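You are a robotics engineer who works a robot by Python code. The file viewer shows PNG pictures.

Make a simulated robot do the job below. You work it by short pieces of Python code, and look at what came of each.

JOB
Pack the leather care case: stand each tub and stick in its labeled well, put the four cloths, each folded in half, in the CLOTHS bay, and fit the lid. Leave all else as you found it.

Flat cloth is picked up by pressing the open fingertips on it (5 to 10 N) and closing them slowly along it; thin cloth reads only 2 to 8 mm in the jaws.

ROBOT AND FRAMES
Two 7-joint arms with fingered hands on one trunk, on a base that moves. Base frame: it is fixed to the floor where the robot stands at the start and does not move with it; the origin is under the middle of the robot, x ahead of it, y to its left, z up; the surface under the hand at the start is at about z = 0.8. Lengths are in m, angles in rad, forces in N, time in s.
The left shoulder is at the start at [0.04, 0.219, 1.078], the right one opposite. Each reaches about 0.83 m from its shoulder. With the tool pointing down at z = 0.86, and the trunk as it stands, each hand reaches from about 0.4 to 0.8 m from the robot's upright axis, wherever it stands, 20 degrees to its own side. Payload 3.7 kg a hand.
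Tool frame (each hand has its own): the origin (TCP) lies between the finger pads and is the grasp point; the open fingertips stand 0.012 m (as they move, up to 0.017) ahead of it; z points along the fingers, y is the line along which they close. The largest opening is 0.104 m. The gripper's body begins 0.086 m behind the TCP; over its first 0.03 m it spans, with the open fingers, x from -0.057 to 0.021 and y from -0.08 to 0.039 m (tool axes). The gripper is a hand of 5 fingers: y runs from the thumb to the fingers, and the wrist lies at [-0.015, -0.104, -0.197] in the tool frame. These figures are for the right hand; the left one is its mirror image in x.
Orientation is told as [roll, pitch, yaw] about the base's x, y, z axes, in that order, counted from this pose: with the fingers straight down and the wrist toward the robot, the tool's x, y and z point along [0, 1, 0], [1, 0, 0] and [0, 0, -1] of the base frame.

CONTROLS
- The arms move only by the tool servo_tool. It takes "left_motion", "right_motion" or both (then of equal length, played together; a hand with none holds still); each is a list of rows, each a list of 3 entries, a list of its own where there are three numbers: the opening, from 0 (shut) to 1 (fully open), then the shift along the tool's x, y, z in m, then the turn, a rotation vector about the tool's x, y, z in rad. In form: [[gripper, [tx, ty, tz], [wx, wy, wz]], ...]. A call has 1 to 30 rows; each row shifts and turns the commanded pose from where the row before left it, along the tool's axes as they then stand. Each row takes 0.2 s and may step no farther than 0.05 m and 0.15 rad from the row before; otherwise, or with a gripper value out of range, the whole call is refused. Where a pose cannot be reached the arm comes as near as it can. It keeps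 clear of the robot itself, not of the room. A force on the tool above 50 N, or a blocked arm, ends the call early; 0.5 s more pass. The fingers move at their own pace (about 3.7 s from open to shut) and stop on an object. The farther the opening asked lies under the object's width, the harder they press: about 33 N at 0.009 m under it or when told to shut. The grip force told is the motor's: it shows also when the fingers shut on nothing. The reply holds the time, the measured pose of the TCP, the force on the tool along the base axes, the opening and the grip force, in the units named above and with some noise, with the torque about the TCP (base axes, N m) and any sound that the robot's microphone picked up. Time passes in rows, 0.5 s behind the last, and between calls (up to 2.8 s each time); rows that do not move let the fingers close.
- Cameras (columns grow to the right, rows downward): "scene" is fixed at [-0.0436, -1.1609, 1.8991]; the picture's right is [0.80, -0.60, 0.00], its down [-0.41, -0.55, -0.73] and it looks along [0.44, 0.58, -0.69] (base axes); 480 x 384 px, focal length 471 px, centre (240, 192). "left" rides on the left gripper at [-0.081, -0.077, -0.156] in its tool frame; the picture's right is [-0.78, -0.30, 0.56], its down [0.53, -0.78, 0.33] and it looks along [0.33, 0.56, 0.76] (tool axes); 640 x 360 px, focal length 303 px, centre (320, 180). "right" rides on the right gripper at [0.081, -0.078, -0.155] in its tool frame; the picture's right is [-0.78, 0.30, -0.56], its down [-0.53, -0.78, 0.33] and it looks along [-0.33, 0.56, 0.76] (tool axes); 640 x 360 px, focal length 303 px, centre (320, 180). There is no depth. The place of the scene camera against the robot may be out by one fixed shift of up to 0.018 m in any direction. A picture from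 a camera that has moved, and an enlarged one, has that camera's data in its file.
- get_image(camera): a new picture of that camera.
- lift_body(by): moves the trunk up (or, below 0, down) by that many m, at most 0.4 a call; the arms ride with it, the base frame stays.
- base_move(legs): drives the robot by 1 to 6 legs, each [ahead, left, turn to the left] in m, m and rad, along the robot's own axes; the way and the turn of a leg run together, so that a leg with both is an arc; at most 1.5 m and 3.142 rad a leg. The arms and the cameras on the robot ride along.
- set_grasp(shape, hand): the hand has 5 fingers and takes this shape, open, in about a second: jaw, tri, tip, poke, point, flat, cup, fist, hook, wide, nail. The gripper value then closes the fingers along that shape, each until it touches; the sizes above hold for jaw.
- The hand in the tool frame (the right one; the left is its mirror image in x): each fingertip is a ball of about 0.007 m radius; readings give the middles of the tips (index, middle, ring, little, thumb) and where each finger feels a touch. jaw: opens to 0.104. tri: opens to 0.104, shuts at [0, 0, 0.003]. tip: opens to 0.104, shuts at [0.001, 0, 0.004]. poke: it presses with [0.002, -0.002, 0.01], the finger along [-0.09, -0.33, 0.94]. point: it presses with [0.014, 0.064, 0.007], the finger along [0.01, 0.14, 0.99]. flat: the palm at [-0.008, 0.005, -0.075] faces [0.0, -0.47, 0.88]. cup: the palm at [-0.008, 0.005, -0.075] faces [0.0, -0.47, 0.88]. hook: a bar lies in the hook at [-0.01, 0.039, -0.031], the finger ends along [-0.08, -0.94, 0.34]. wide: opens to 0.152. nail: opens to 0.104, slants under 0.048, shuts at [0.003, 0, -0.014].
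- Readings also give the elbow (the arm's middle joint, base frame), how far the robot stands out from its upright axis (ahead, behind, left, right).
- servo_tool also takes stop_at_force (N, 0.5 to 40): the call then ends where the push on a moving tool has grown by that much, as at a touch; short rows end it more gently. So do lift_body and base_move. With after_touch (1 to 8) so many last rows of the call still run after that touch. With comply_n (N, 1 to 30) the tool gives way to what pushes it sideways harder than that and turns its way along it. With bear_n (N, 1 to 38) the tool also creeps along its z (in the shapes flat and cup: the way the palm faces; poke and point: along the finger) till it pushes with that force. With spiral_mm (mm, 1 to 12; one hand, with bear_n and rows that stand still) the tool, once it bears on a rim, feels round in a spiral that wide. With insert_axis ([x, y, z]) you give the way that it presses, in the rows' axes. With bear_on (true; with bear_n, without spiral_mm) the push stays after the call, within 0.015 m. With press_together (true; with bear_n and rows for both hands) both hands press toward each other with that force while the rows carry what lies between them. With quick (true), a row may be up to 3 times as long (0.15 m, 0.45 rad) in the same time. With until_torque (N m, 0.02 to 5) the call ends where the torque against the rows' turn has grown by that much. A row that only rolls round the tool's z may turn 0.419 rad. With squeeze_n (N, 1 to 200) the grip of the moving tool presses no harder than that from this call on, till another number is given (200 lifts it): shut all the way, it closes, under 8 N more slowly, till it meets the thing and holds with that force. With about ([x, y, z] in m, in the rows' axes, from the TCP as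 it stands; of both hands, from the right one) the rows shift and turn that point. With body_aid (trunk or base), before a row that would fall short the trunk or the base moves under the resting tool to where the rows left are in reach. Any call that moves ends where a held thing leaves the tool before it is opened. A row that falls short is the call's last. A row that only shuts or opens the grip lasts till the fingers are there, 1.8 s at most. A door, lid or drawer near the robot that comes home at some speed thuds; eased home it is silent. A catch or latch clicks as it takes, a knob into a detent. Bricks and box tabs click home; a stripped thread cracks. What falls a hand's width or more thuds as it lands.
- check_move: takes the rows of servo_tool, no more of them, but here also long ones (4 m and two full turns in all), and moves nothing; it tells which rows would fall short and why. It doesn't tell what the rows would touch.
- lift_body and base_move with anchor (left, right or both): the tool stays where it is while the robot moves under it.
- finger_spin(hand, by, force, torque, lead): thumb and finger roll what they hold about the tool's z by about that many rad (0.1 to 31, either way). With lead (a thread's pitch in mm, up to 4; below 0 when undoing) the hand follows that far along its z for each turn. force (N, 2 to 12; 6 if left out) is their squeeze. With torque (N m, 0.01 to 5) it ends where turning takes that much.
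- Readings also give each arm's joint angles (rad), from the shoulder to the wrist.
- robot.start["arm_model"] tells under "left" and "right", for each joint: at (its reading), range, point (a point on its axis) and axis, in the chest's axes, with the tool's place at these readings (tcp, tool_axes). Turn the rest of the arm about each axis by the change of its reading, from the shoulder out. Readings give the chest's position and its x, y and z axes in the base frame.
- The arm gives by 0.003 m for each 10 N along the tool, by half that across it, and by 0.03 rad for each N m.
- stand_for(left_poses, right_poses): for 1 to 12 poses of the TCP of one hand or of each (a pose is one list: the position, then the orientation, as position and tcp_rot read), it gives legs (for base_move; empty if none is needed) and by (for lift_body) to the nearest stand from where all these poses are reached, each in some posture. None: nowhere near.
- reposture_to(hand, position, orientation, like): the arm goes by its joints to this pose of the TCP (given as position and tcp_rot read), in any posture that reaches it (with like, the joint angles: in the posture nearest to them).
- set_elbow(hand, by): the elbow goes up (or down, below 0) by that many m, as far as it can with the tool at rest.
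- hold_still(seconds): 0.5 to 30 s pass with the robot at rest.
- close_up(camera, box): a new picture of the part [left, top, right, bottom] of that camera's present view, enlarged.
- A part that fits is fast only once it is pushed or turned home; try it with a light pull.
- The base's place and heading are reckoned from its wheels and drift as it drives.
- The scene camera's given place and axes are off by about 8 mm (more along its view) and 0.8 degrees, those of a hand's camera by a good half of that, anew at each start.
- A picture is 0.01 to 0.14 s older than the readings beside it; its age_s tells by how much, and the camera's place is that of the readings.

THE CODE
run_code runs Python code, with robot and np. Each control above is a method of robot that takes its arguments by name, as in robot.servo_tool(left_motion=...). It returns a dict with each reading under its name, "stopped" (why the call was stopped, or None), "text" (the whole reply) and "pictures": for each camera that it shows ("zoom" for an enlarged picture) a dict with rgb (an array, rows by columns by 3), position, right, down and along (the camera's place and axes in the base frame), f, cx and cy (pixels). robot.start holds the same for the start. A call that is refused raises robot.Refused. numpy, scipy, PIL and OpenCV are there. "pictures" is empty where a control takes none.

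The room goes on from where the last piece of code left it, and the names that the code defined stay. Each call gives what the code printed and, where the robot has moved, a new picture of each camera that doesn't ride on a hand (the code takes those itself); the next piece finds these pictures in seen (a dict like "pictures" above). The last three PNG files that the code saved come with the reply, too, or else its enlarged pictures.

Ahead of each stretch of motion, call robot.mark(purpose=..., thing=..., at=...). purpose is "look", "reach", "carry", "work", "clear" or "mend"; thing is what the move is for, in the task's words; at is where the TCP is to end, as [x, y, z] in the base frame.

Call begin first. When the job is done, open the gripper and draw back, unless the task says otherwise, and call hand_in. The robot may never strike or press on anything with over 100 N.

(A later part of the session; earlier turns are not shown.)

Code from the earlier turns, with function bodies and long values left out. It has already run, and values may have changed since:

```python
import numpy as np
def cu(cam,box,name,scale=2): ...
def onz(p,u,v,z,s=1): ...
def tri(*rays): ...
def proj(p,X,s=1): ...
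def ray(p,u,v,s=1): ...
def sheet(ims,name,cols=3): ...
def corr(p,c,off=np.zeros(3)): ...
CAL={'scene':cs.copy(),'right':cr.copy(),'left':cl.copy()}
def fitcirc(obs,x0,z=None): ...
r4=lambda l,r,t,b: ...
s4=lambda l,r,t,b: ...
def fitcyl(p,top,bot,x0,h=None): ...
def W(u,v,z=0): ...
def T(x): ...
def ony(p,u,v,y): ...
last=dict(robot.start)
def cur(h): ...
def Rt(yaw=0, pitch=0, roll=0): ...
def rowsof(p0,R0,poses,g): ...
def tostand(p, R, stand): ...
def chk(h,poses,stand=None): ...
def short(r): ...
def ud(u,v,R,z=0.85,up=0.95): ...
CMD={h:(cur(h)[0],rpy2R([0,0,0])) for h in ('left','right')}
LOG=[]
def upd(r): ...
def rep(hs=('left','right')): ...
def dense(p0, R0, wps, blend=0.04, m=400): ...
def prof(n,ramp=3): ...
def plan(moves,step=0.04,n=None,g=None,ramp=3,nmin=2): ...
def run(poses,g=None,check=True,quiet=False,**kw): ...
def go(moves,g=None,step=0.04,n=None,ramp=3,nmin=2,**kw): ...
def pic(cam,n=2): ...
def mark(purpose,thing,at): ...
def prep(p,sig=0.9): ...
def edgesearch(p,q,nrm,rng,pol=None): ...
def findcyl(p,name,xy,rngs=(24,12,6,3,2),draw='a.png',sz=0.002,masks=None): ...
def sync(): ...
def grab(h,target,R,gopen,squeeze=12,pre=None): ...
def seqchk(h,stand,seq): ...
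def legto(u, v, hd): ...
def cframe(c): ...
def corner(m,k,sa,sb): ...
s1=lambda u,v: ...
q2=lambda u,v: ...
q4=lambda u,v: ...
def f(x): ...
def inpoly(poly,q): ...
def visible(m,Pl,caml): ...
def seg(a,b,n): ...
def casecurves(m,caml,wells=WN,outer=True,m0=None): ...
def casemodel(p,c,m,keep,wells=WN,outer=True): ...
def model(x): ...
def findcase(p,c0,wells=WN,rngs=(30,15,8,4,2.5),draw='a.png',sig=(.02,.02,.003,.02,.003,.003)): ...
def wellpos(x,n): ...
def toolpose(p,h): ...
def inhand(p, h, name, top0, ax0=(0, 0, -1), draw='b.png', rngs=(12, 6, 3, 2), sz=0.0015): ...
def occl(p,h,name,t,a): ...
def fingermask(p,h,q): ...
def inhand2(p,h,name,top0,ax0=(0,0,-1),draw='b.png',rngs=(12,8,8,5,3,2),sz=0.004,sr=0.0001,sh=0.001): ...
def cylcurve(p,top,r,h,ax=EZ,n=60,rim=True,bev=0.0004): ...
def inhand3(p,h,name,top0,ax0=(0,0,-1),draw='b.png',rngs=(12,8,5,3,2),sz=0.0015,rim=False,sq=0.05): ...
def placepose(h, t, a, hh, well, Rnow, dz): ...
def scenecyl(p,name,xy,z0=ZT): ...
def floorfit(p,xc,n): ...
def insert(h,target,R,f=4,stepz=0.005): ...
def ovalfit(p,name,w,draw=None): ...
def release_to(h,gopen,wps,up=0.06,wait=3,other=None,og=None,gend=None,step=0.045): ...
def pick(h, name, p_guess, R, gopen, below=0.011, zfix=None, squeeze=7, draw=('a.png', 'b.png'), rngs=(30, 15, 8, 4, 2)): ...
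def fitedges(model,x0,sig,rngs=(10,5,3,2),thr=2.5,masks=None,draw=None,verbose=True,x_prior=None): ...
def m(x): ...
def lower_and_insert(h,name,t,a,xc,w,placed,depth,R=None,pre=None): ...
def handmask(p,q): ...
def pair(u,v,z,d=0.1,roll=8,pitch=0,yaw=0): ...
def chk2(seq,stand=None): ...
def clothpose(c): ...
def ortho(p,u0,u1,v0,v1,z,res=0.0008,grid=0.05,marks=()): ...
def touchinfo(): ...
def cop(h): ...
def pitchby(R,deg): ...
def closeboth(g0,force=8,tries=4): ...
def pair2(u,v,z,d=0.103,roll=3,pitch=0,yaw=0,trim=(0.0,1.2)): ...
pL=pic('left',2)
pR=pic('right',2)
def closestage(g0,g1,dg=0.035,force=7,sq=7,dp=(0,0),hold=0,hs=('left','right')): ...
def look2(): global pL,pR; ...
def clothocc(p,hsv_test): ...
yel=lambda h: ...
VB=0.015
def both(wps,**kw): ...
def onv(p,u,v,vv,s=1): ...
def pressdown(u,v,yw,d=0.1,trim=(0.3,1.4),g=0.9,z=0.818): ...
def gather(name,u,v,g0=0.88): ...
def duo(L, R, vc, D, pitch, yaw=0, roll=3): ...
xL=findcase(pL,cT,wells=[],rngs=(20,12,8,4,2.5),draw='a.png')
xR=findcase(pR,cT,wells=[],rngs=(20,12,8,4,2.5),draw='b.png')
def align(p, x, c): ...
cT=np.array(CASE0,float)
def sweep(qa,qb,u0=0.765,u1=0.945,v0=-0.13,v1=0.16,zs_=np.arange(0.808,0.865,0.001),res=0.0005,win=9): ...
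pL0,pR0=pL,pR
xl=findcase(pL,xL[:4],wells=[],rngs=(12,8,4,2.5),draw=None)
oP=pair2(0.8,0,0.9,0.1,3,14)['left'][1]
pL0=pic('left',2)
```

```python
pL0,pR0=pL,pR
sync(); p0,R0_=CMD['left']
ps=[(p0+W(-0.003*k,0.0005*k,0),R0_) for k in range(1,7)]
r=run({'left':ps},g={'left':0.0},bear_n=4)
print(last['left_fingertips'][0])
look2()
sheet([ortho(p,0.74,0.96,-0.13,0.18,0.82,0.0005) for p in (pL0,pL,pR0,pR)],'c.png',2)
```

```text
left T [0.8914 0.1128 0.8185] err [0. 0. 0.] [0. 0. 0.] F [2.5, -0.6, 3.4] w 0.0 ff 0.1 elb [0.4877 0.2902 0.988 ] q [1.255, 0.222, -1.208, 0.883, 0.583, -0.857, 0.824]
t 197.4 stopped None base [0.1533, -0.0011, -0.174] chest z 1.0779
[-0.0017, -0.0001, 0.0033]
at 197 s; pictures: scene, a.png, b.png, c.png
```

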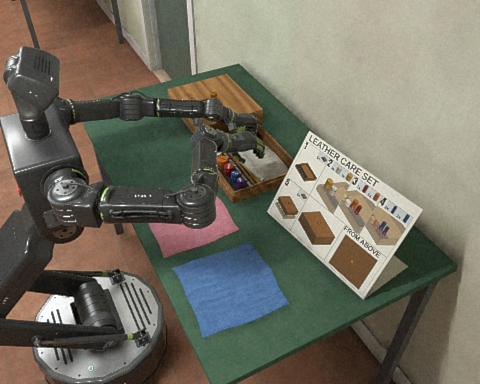

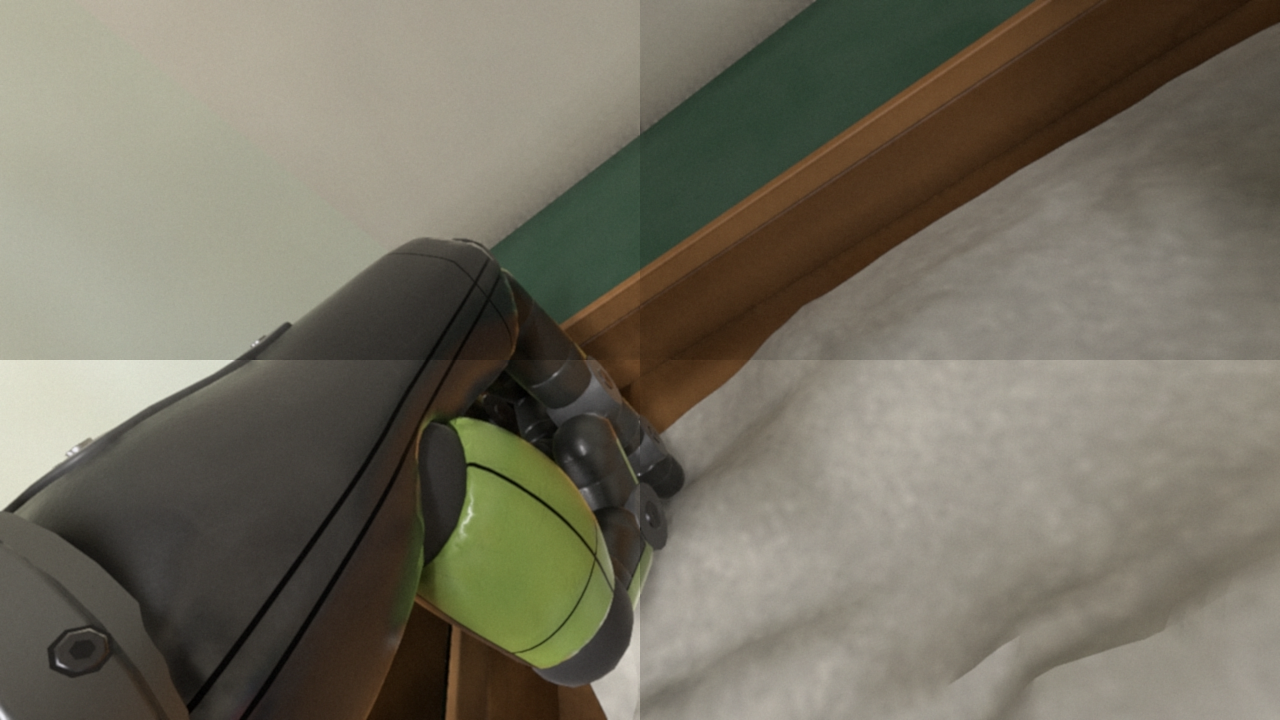

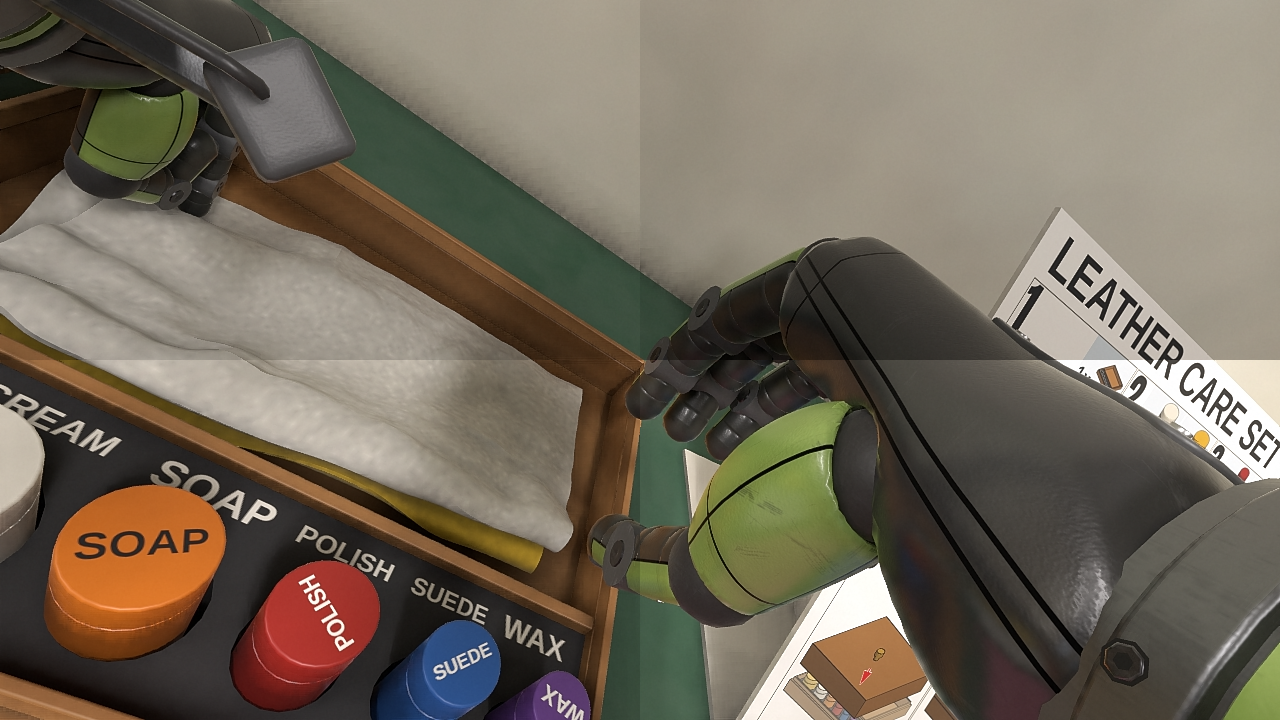

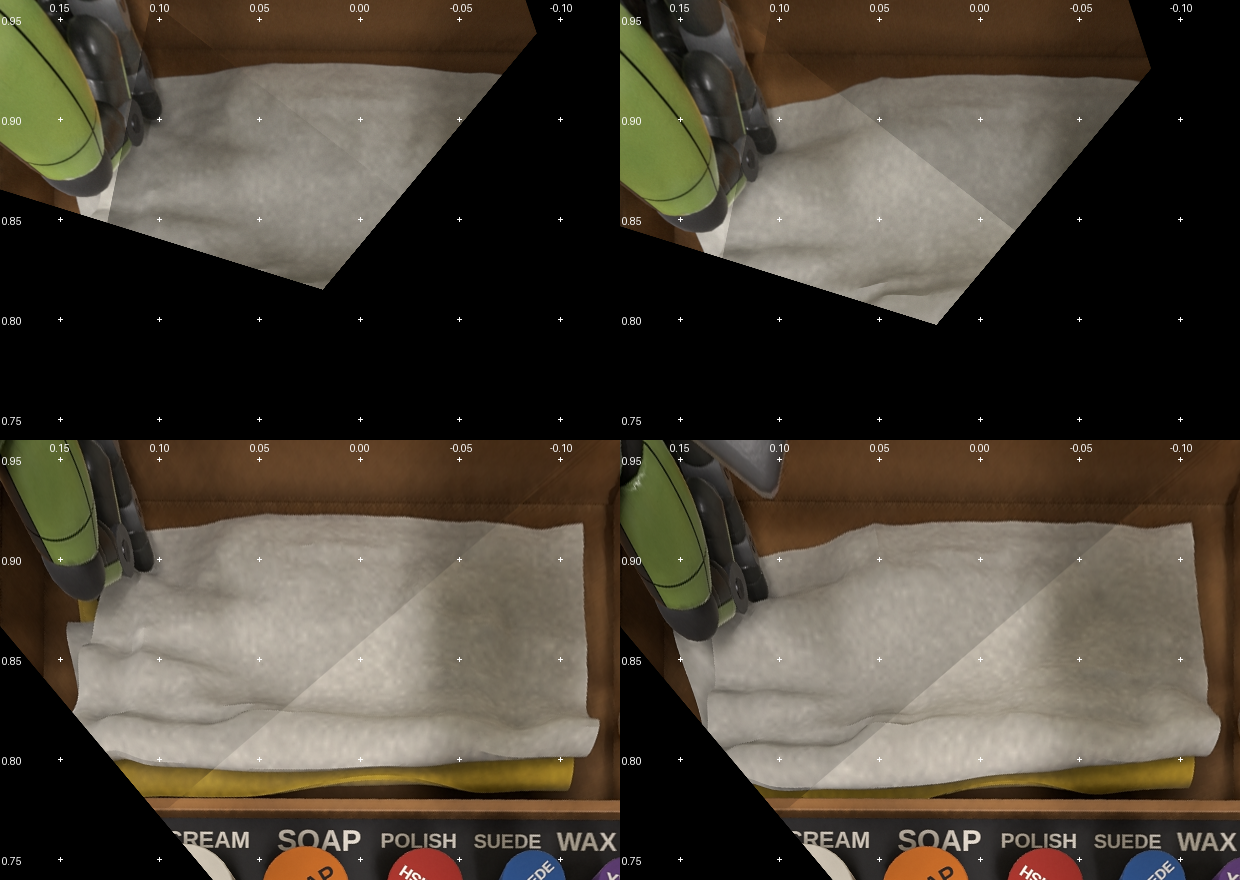

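```python
pL0,pR0=pL,pR
sync(); p0,R0_=CMD['left']
ps=[(p0+W(-0.00275*k,0.0003*k,0),R0_) for k in range(1,5)]
r=run({'left':ps},g={'left':0.0},bear_n=4)
sync(); p0,R0_=CMD['left']
mark('clear','white cloth',W(0.76,0.112,0.935))
w2=pair2(.76,VB-0.003,.935,0.099,3,20)
r=go({'left':[(p0+W(0,0,0.06),R0_,0.025),w2['left']]},g={'left':0.0},step=0.025)
look2()
sheet([ortho(p,0.74,0.96,-0.13,0.18,0.82,0.0005) for p in (pL,pR)],'c.png',2)
```

```text
left T [0.8799 0.1141 0.8184] err [0. 0. 0.] [0. 0. 0.] F [2.2, -0.3, 3.0] w 0.0 ff 0.1 elb [0.4835 0.3027 0.983 ] q [1.236, 0.264, -1.206, 0.979, 0.557, -0.897, 0.862]
t 198.6 stopped None base [0.1532, -0.0011, -0.174] chest z 1.0779
left T [0.7592 0.1116 0.9332] err [-0.7  0.8 -1.8] [ 0.002 -0.     0.004] F [-0.1, 0.2, -0.5] w 0.0 ff 0.2 elb [0.4591 0.3857 1.0029] q [1.274, 0.541, -1.162, 1.775, 0.487, -1.368, 1.124]
t 201.5 stopped None base [0.1532, -0.0011, -0.174] chest z 1.0776
at 201 s; pictures: scene, a.png, b.png, c.png
```

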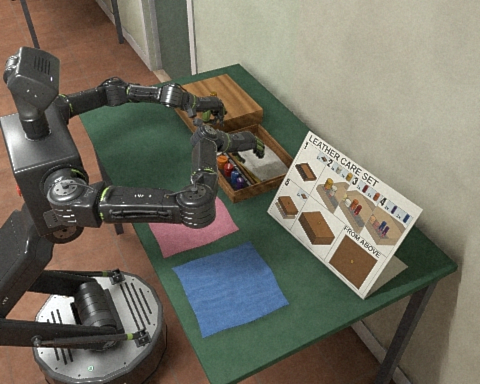

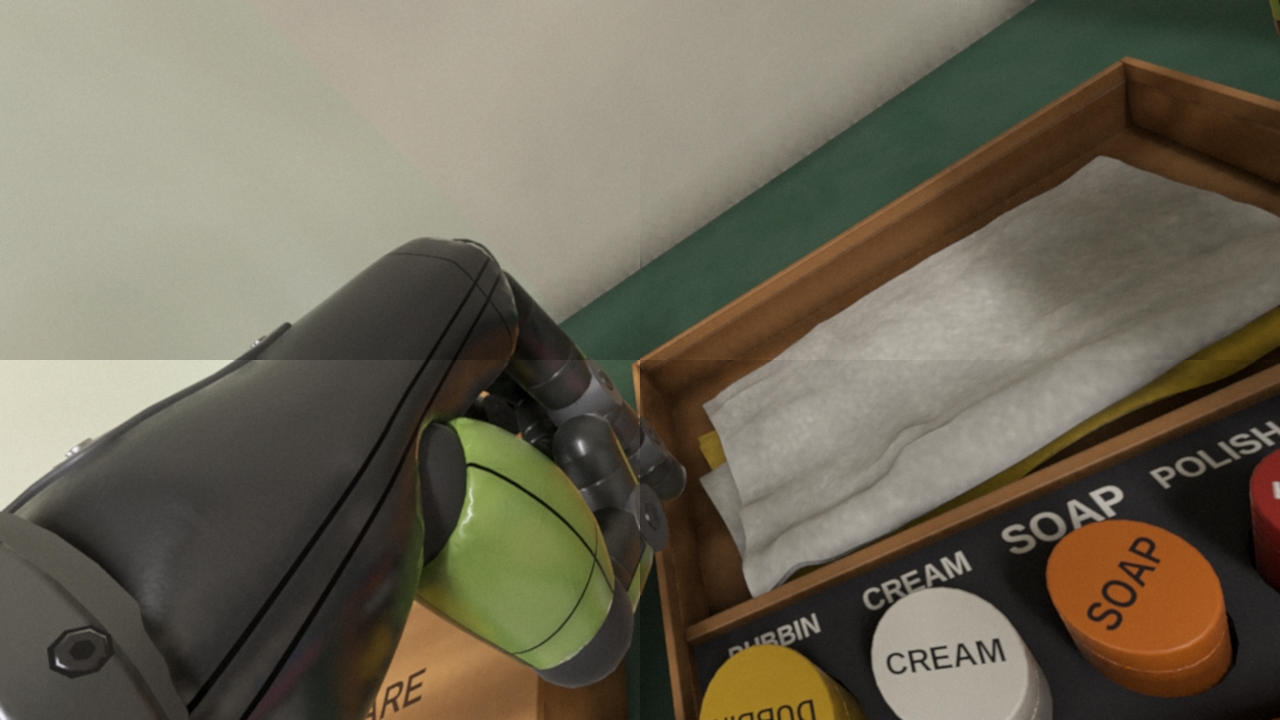

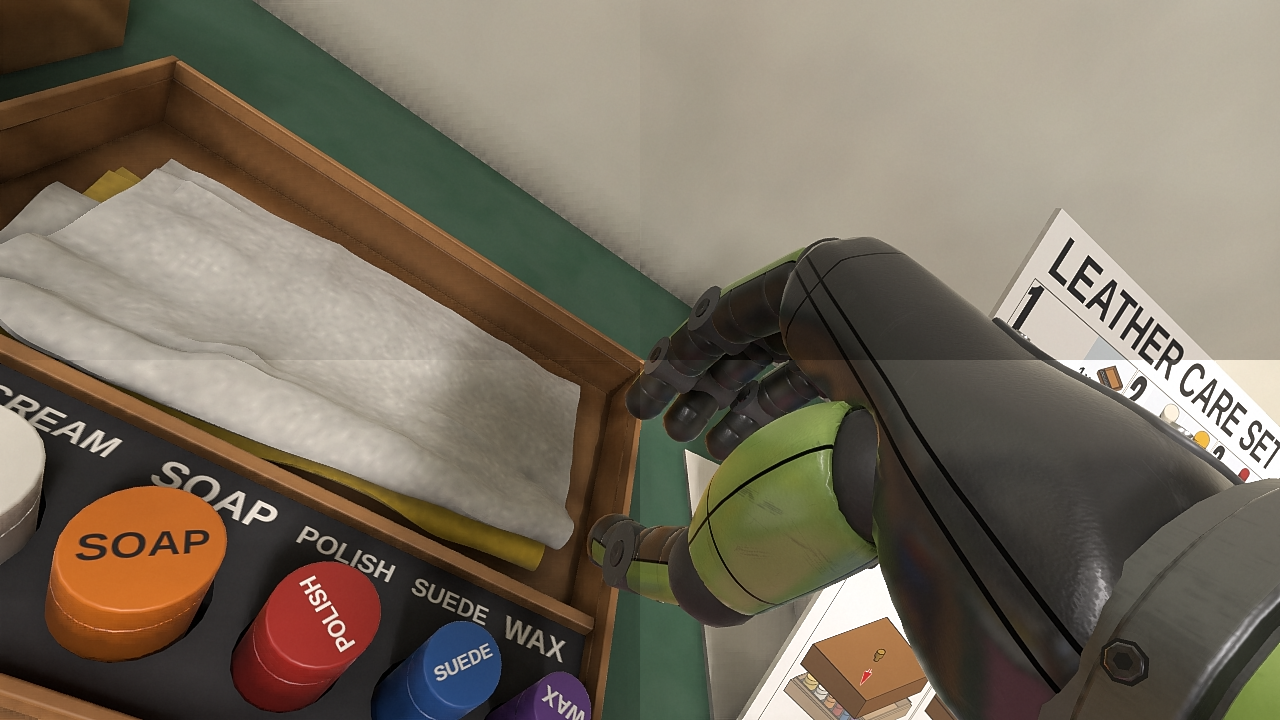

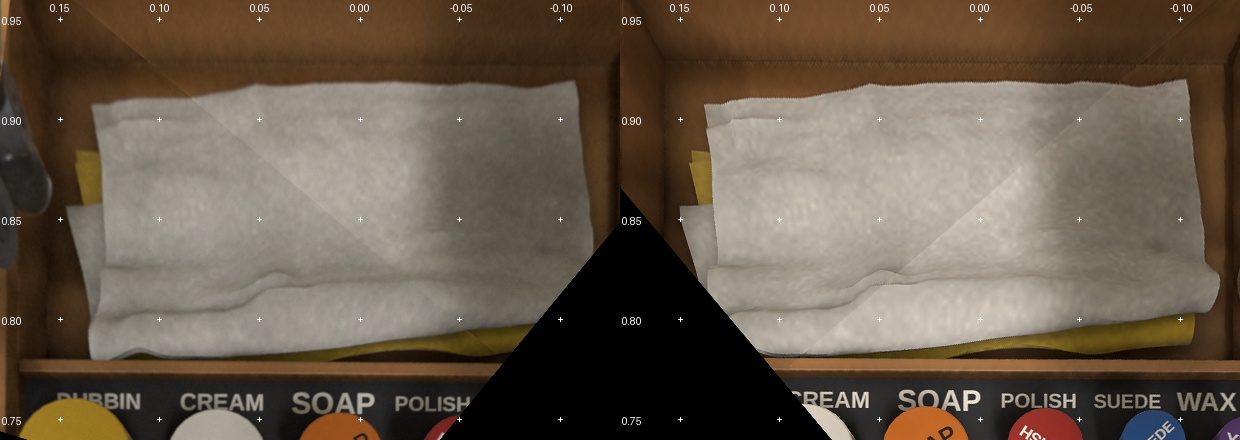

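```python
xL=findcase(pL,xL[:4],wells=[],rngs=(12,8,4,2.5),draw=None); xR=findcase(pR,xR[:4],wells=[],rngs=(12,8,4,2.5),draw=None)
print(T(xL[:3]),T(xR[:3]))
qL=align(pL,xL,cT); qR=align(pR,xR,cT)
aL=corr(cu('left',[335,190,405,300],'a.png',2),CAL['left']); bR=corr(cu('right',[0,60,120,150],'b.png',2),CAL['right'])
for nm,a_,b_ in [('top L corner',(703,405),(172,158)),('bottom L corner',(700,478),(54,181)),('top R corner',(1102,156),(580,386)),('yellow L',(700,436),(122,167))]:
    x,e=tri(ray(qL,*a_),ray(qR,*b_)); print(nm,T(x).round(4),np.round(e,4),'| L told',T(onz(pL,*a_,x[2]-0.002)).round(4))
sheet([ortho(p,0.76,0.96,0.06,0.19,0.818,0.00025,grid=0.02) for p in (qL,qR)],'c.png',2)
```

```text
fit n 74 inl 72 med 0.08 x [ 0.8077 -0.1247  0.7987 -0.1789  0.0009 -0.0004] sd [0.0003 0.0003 0.0004 0.0024 0.0025 0.002 ]
  quality 0.9
fit n 76 inl 46 med 0.65 x [ 0.8076 -0.122   0.8009 -0.1697  0.0006  0.0023] sd [0.0003 0.0004 0.0005 0.0032 0.0027 0.0027]
  quality 0.69
[0.8171 0.0146 0.7987] [0.8165 0.0172 0.8009]
top L corner [0.9077 0.1371 0.8221] [0.0001 0.0001] | L told [0.9076 0.134  0.8201]
bottom L corner [0.8546 0.1486 0.8237] [0.0003 0.0003] | L told [0.8556 0.1459 0.8217]
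top R corner [ 0.9113 -0.1006  0.8293] [0.0004 0.0004] | L told [ 0.9099 -0.1027  0.8273]
yellow L [0.8858 0.1441 0.8211] [0.0004 0.0004] | L told [0.8866 0.1412 0.8191]
at 201 s; pictures: a.png, b.png, c.png
```

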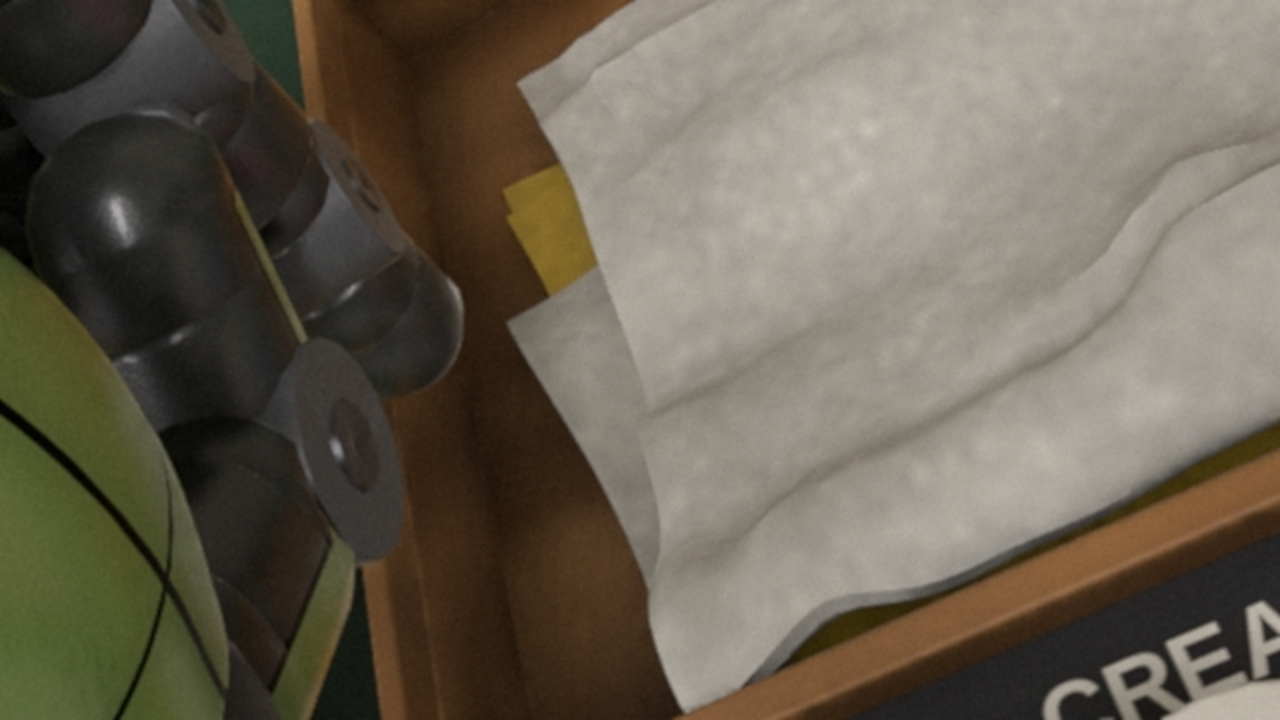

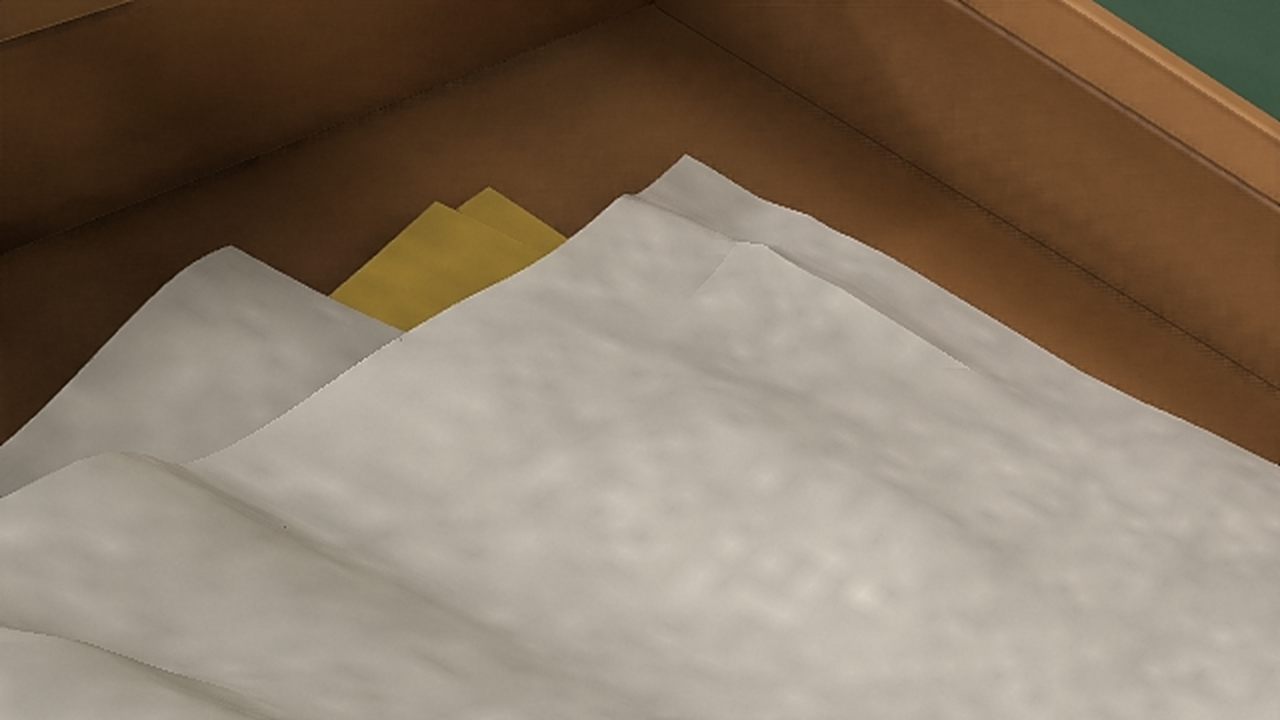

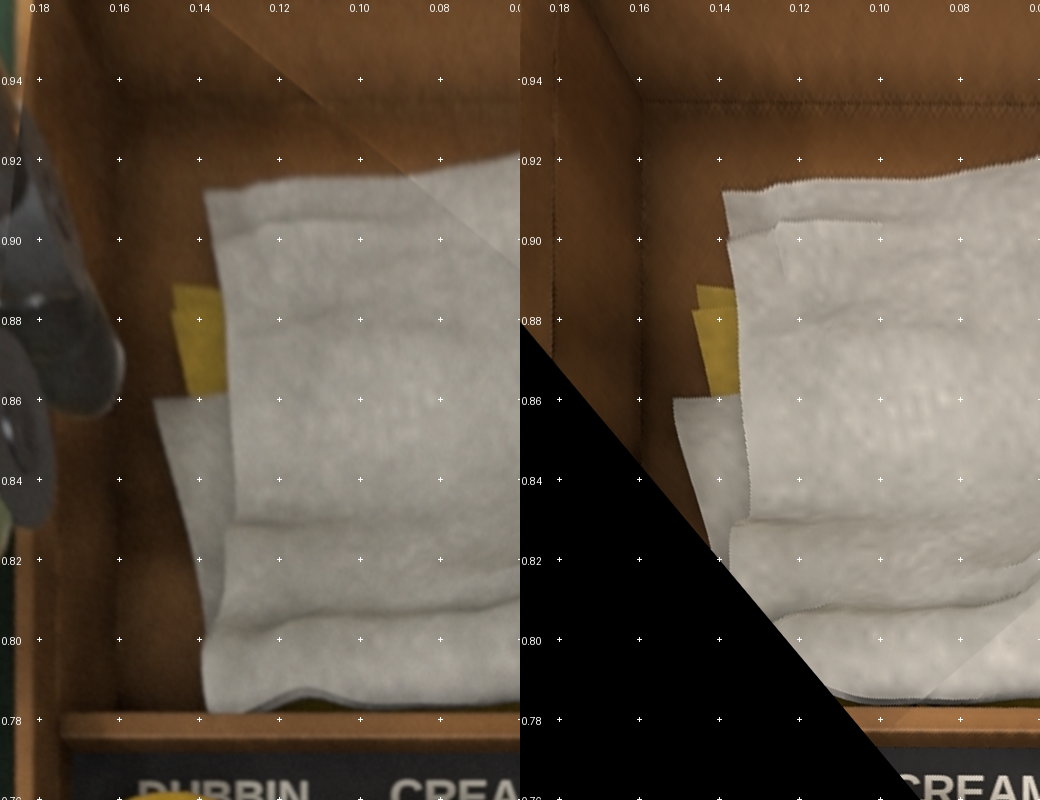

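```python
oP=pair2(0.8,0,0.9,0.1,-9,12)['left'][1]
tipl=np.array([-0.0017,-0.0001,0.0033])
print([ (T(oP@np.array(t))*1000).round().astype(int).tolist() for t in last['left_fingertips']])
tp=lambda u,v,z,o=None: W(u,v,z)-(oP if o is None else o)@tipl
sync()
print(robot.check_move(left_motion=rowsof(*cur('left'),[(tp(.85,.142,.836),oP),(tp(.85,.142,.814),oP),(tp(.93,.145,.814),oP)],0.0))['text'][:200])
mark('mend','white cloth',W(0.925,0.145,0.82))
r=go({'left':[(tp(0.843,0.138,0.895),oP,0.03),(tp(0.850,0.142,0.834),oP)]},g={'left':0.0},step=0.022)
look2()
tipw=cur('left')[0]+cur('left')[1]@tipl
aL=corr(cu('left',[280,190,390,300],'a.png',2),CAL['left']); bR=corr(cu('right',[0,40,140,150],'b.png',2),CAL['right'])
print(T(tipw))
```

```text
[[1, -1, -3], [-14, 2, 45], [-19, 16, 55], [-23, 27, 64], [-11, -12, 38]]
every row is in reach
left fingertips at the last pose, as now bent (base frame): [[0.941, -0.016, 0.814], [0.927, -0.011, 0.863], [0.925, 0.004, 0.873], [0.923, 0.015, 0.881], [0.927, -0.025, 0.855]]
left T [0.8486 0.1425 0.8372] err [-0.8 -0.5 -0.3] [-0.     0.004 -0.   ] F [0.0, -0.1, 0.4] w 0.0 ff 0.1 elb [0.4835 0.321  0.9958] q [1.278, 0.323, -1.269, 1.161, 0.492, -1.164, 0.883]
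t 203.8 stopped None base [0.1532, -0.0011, -0.174] chest z 1.0788
[0.8492 0.1414 0.8337]
at 204 s; pictures: scene, a.png, b.png
```

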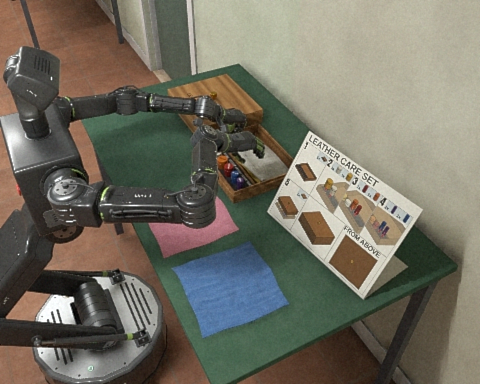

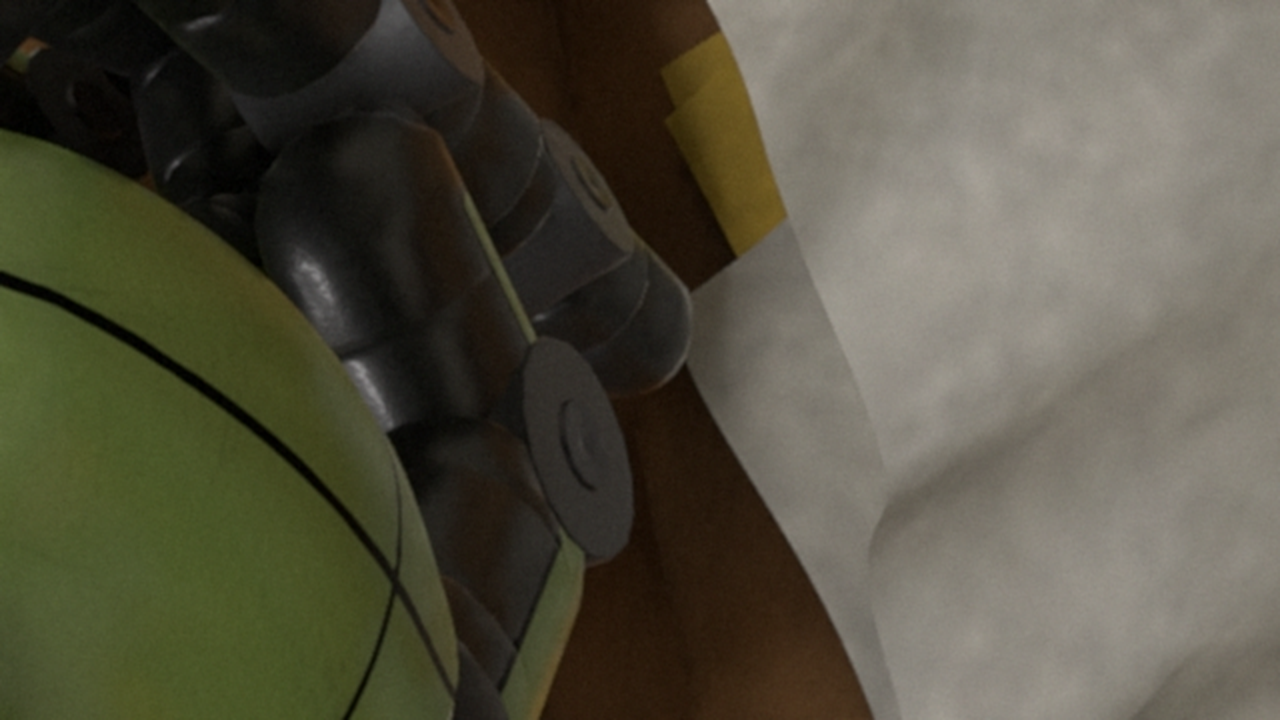

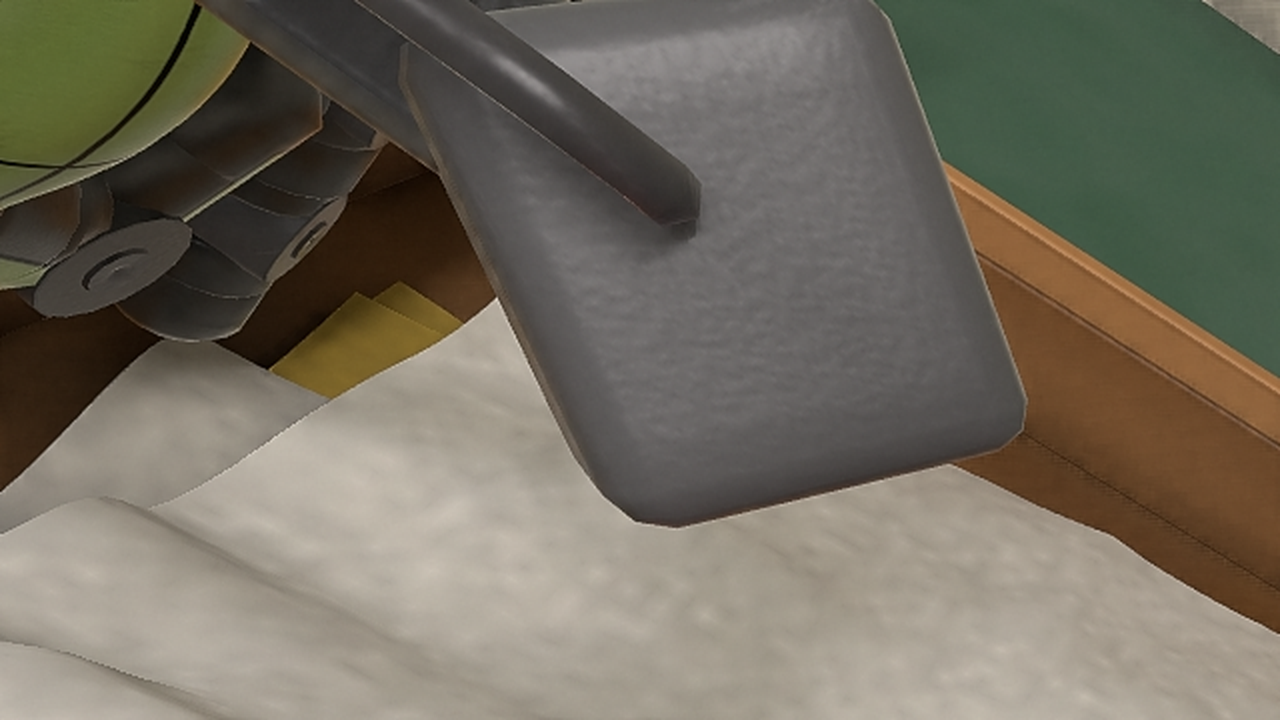

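```python
print('tip proj',proj(aL,tipw)*2, proj(bR,tipw)*2)
for nm,px in [('corner',(661,316)),('yellow edge at hem',(737,257)),('top edge at hem',(790,220)),('yellow c',(666,121))]:
    print(nm,[T(onz(aL,px[0]/2,px[1]/2,zz)).round(4).tolist() for zz in (0.818,0.8217)])
x,e=tri(ray(aL,661,316,2),ray(bR,185,325,2)); print(T(x),e)
x,e=tri(ray(aL,630,330,2),ray(bR,185,268,2)); print('ball',T(x),e)
x,e=tri(ray(aL,737,257,2),ray(bR,272,370,2)); print('yellow edge',T(x),e)
```

```text
tip proj [624.0869 335.2994] [219.2187 309.8978]
corner [[0.861, 0.1484, 0.818], [0.8581, 0.1457, 0.8217]]
yellow edge at hem [[0.8617, 0.1375, 0.818], [0.8588, 0.135, 0.8217]]
top edge at hem [[0.8617, 0.1302, 0.818], [0.8588, 0.128, 0.8217]]
yellow c [[0.8825, 0.1419, 0.818], [0.879, 0.1393, 0.8217]]
[0.8767 0.164  0.7991] [0.0012522873778591595, 0.0012522873778591022]
ball [0.8555 0.1482 0.8285] [0.0029277033546519777, 0.002927703354651842]
yellow edge [0.8791 0.1536 0.7971] [0.0018244776751465725, 0.0018244776751465714]
at 204 s; pictures: none, as the robot has not moved
```

```python
pL0,pR0=pL,pR
sync()
r=go({'left':[(tp(0.8515,0.1415,0.8195),oP)]},g={'left':0.0},step=0.008,ramp=1)
p0,R0_=CMD['left']
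ps=[(p0,R0_)]*4+[(p0+W(0.00375*k,0.0005*k,0),R0_) for k in range(1,9)]
r=run({'left':ps},g={'left':0.0},bear_n=4)
print(T(cur('left')[0]+cur('left')[1]@tipl))
look2()
sheet([ortho(p,0.74,0.96,-0.13,0.18,0.82,0.0005) for p in (pL0,pL,pR0,pR)],'c.png',2)
```

```text
left T [0.8511 0.1429 0.8228] err [ 0.3  0.1 -0.2] [-0.     0.004 -0.   ] F [0.2, 0.1, 0.1] w 0.0 ff 0.2 elb [0.4823 0.3175 0.99  ] q [1.257, 0.314, -1.272, 1.133, 0.475, -1.133, 0.888]
t 204.6 stopped None base [0.1532, -0.0011, -0.174] chest z 1.0788
left T [0.88   0.1477 0.8197] err [0. 0. 0.] [0. 0. 0.] F [-2.2, 0.2, 4.8] w 0.0 ff 0.1 elb [0.4892 0.2933 0.9951] q [1.279, 0.234, -1.255, 0.92, 0.501, -1.023, 0.801]
t 207.5 stopped None base [0.1532, -0.0011, -0.174] chest z 1.0786
[0.8806 0.1466 0.8162]
at 207 s; pictures: scene, a.png, b.png, c.png
```

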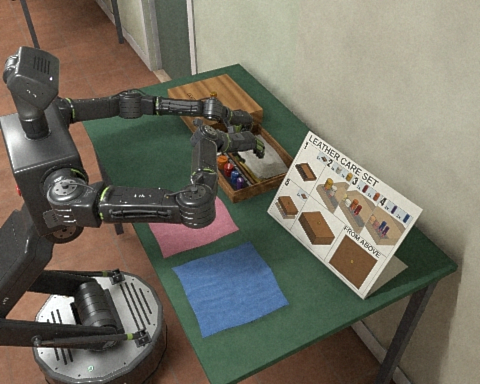

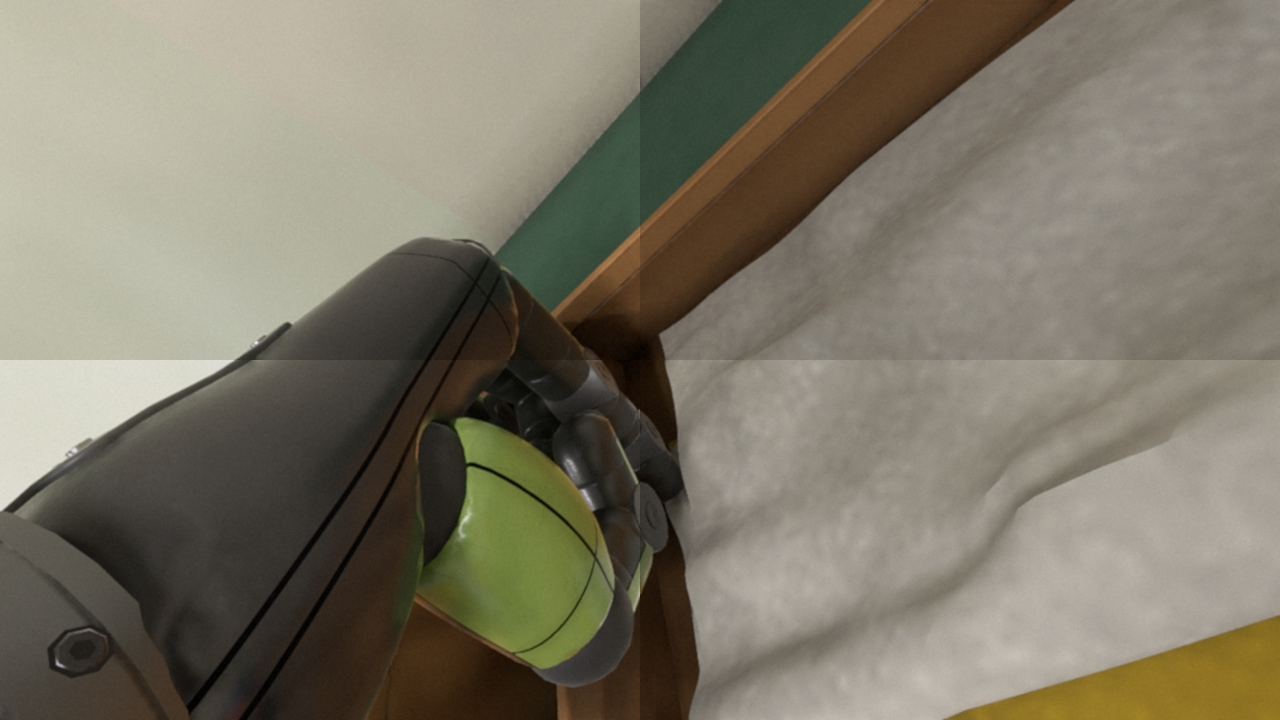

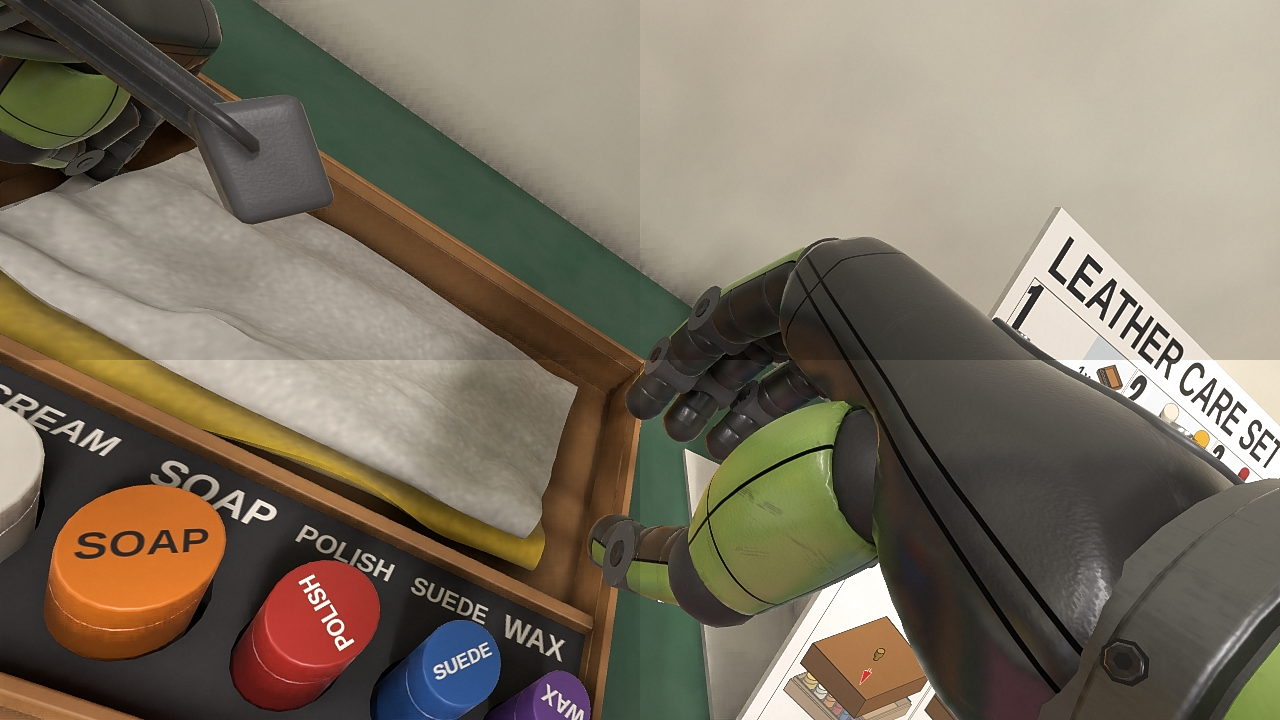

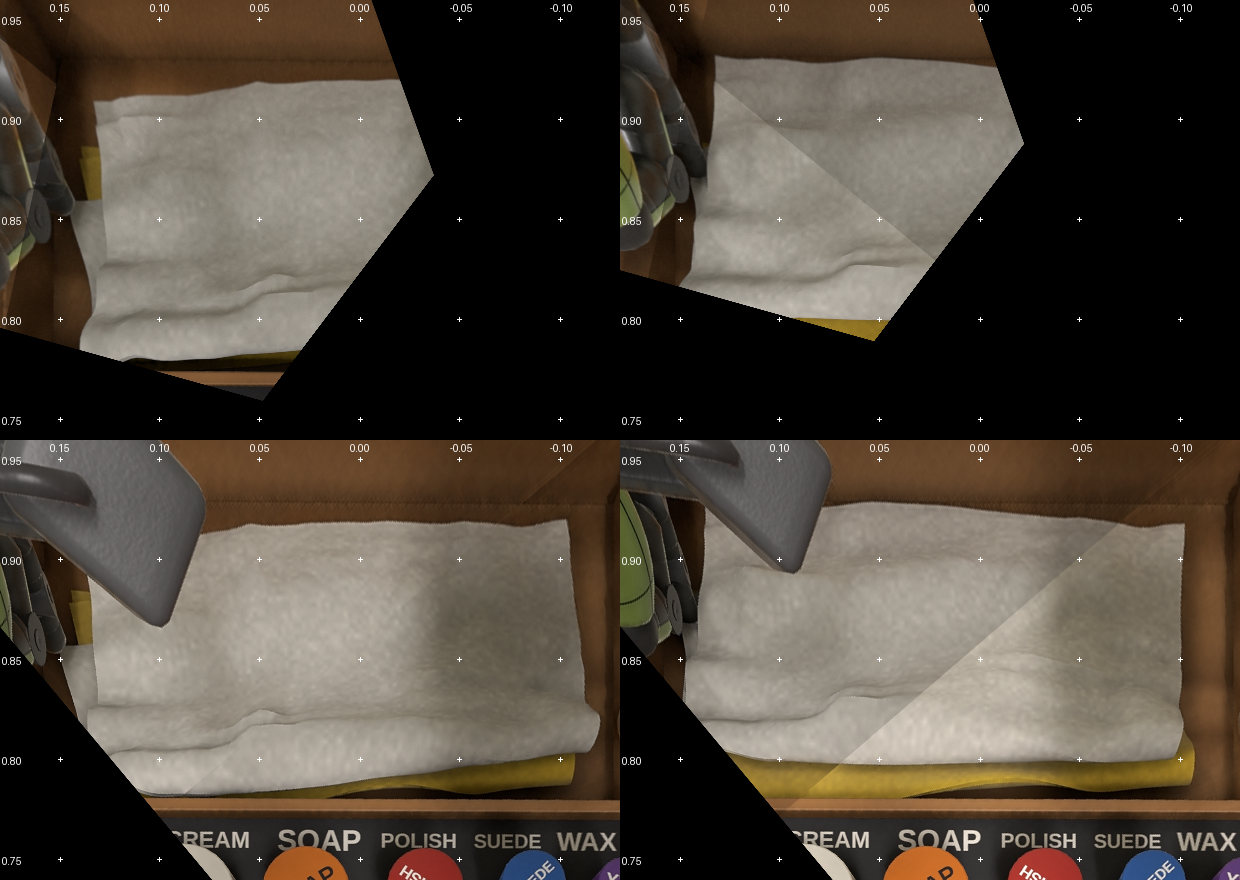

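```python
pL0,pR0=pL,pR
sync(); p0,R0_=CMD['left']
ps=[(p0+W(0.0036*k,min(k,3)*0.001,0),pitchby(R0_,0.4*k)) for k in range(1,8)]
r=run({'left':ps},g={'left':0.0},bear_n=4)
print(T(cur('left')[0]+cur('left')[1]@tipl),last['left_tcp_rot'])
look2()
sheet([ortho(p,0.74,0.96,-0.13,0.18,0.82,0.0005) for p in (pL0,pL,pR0,pR)],'c.png',2)
```

```text
left T [0.9051 0.149  0.8194] err [0. 0. 0.] [0. 0. 0.] F [-1.6, -1.3, 5.0] w 0.0 ff 0.0 elb [0.4931 0.2719 0.9989] q [1.293, 0.168, -1.251, 0.754, 0.48, -0.904, 0.764]
t 209.4 stopped None base [0.1532, -0.0011, -0.174] chest z 1.0786
[0.9059 0.1479 0.816 ] [0.161, -0.255, -0.184]
at 210 s; pictures: scene, a.png, b.png, c.png
```

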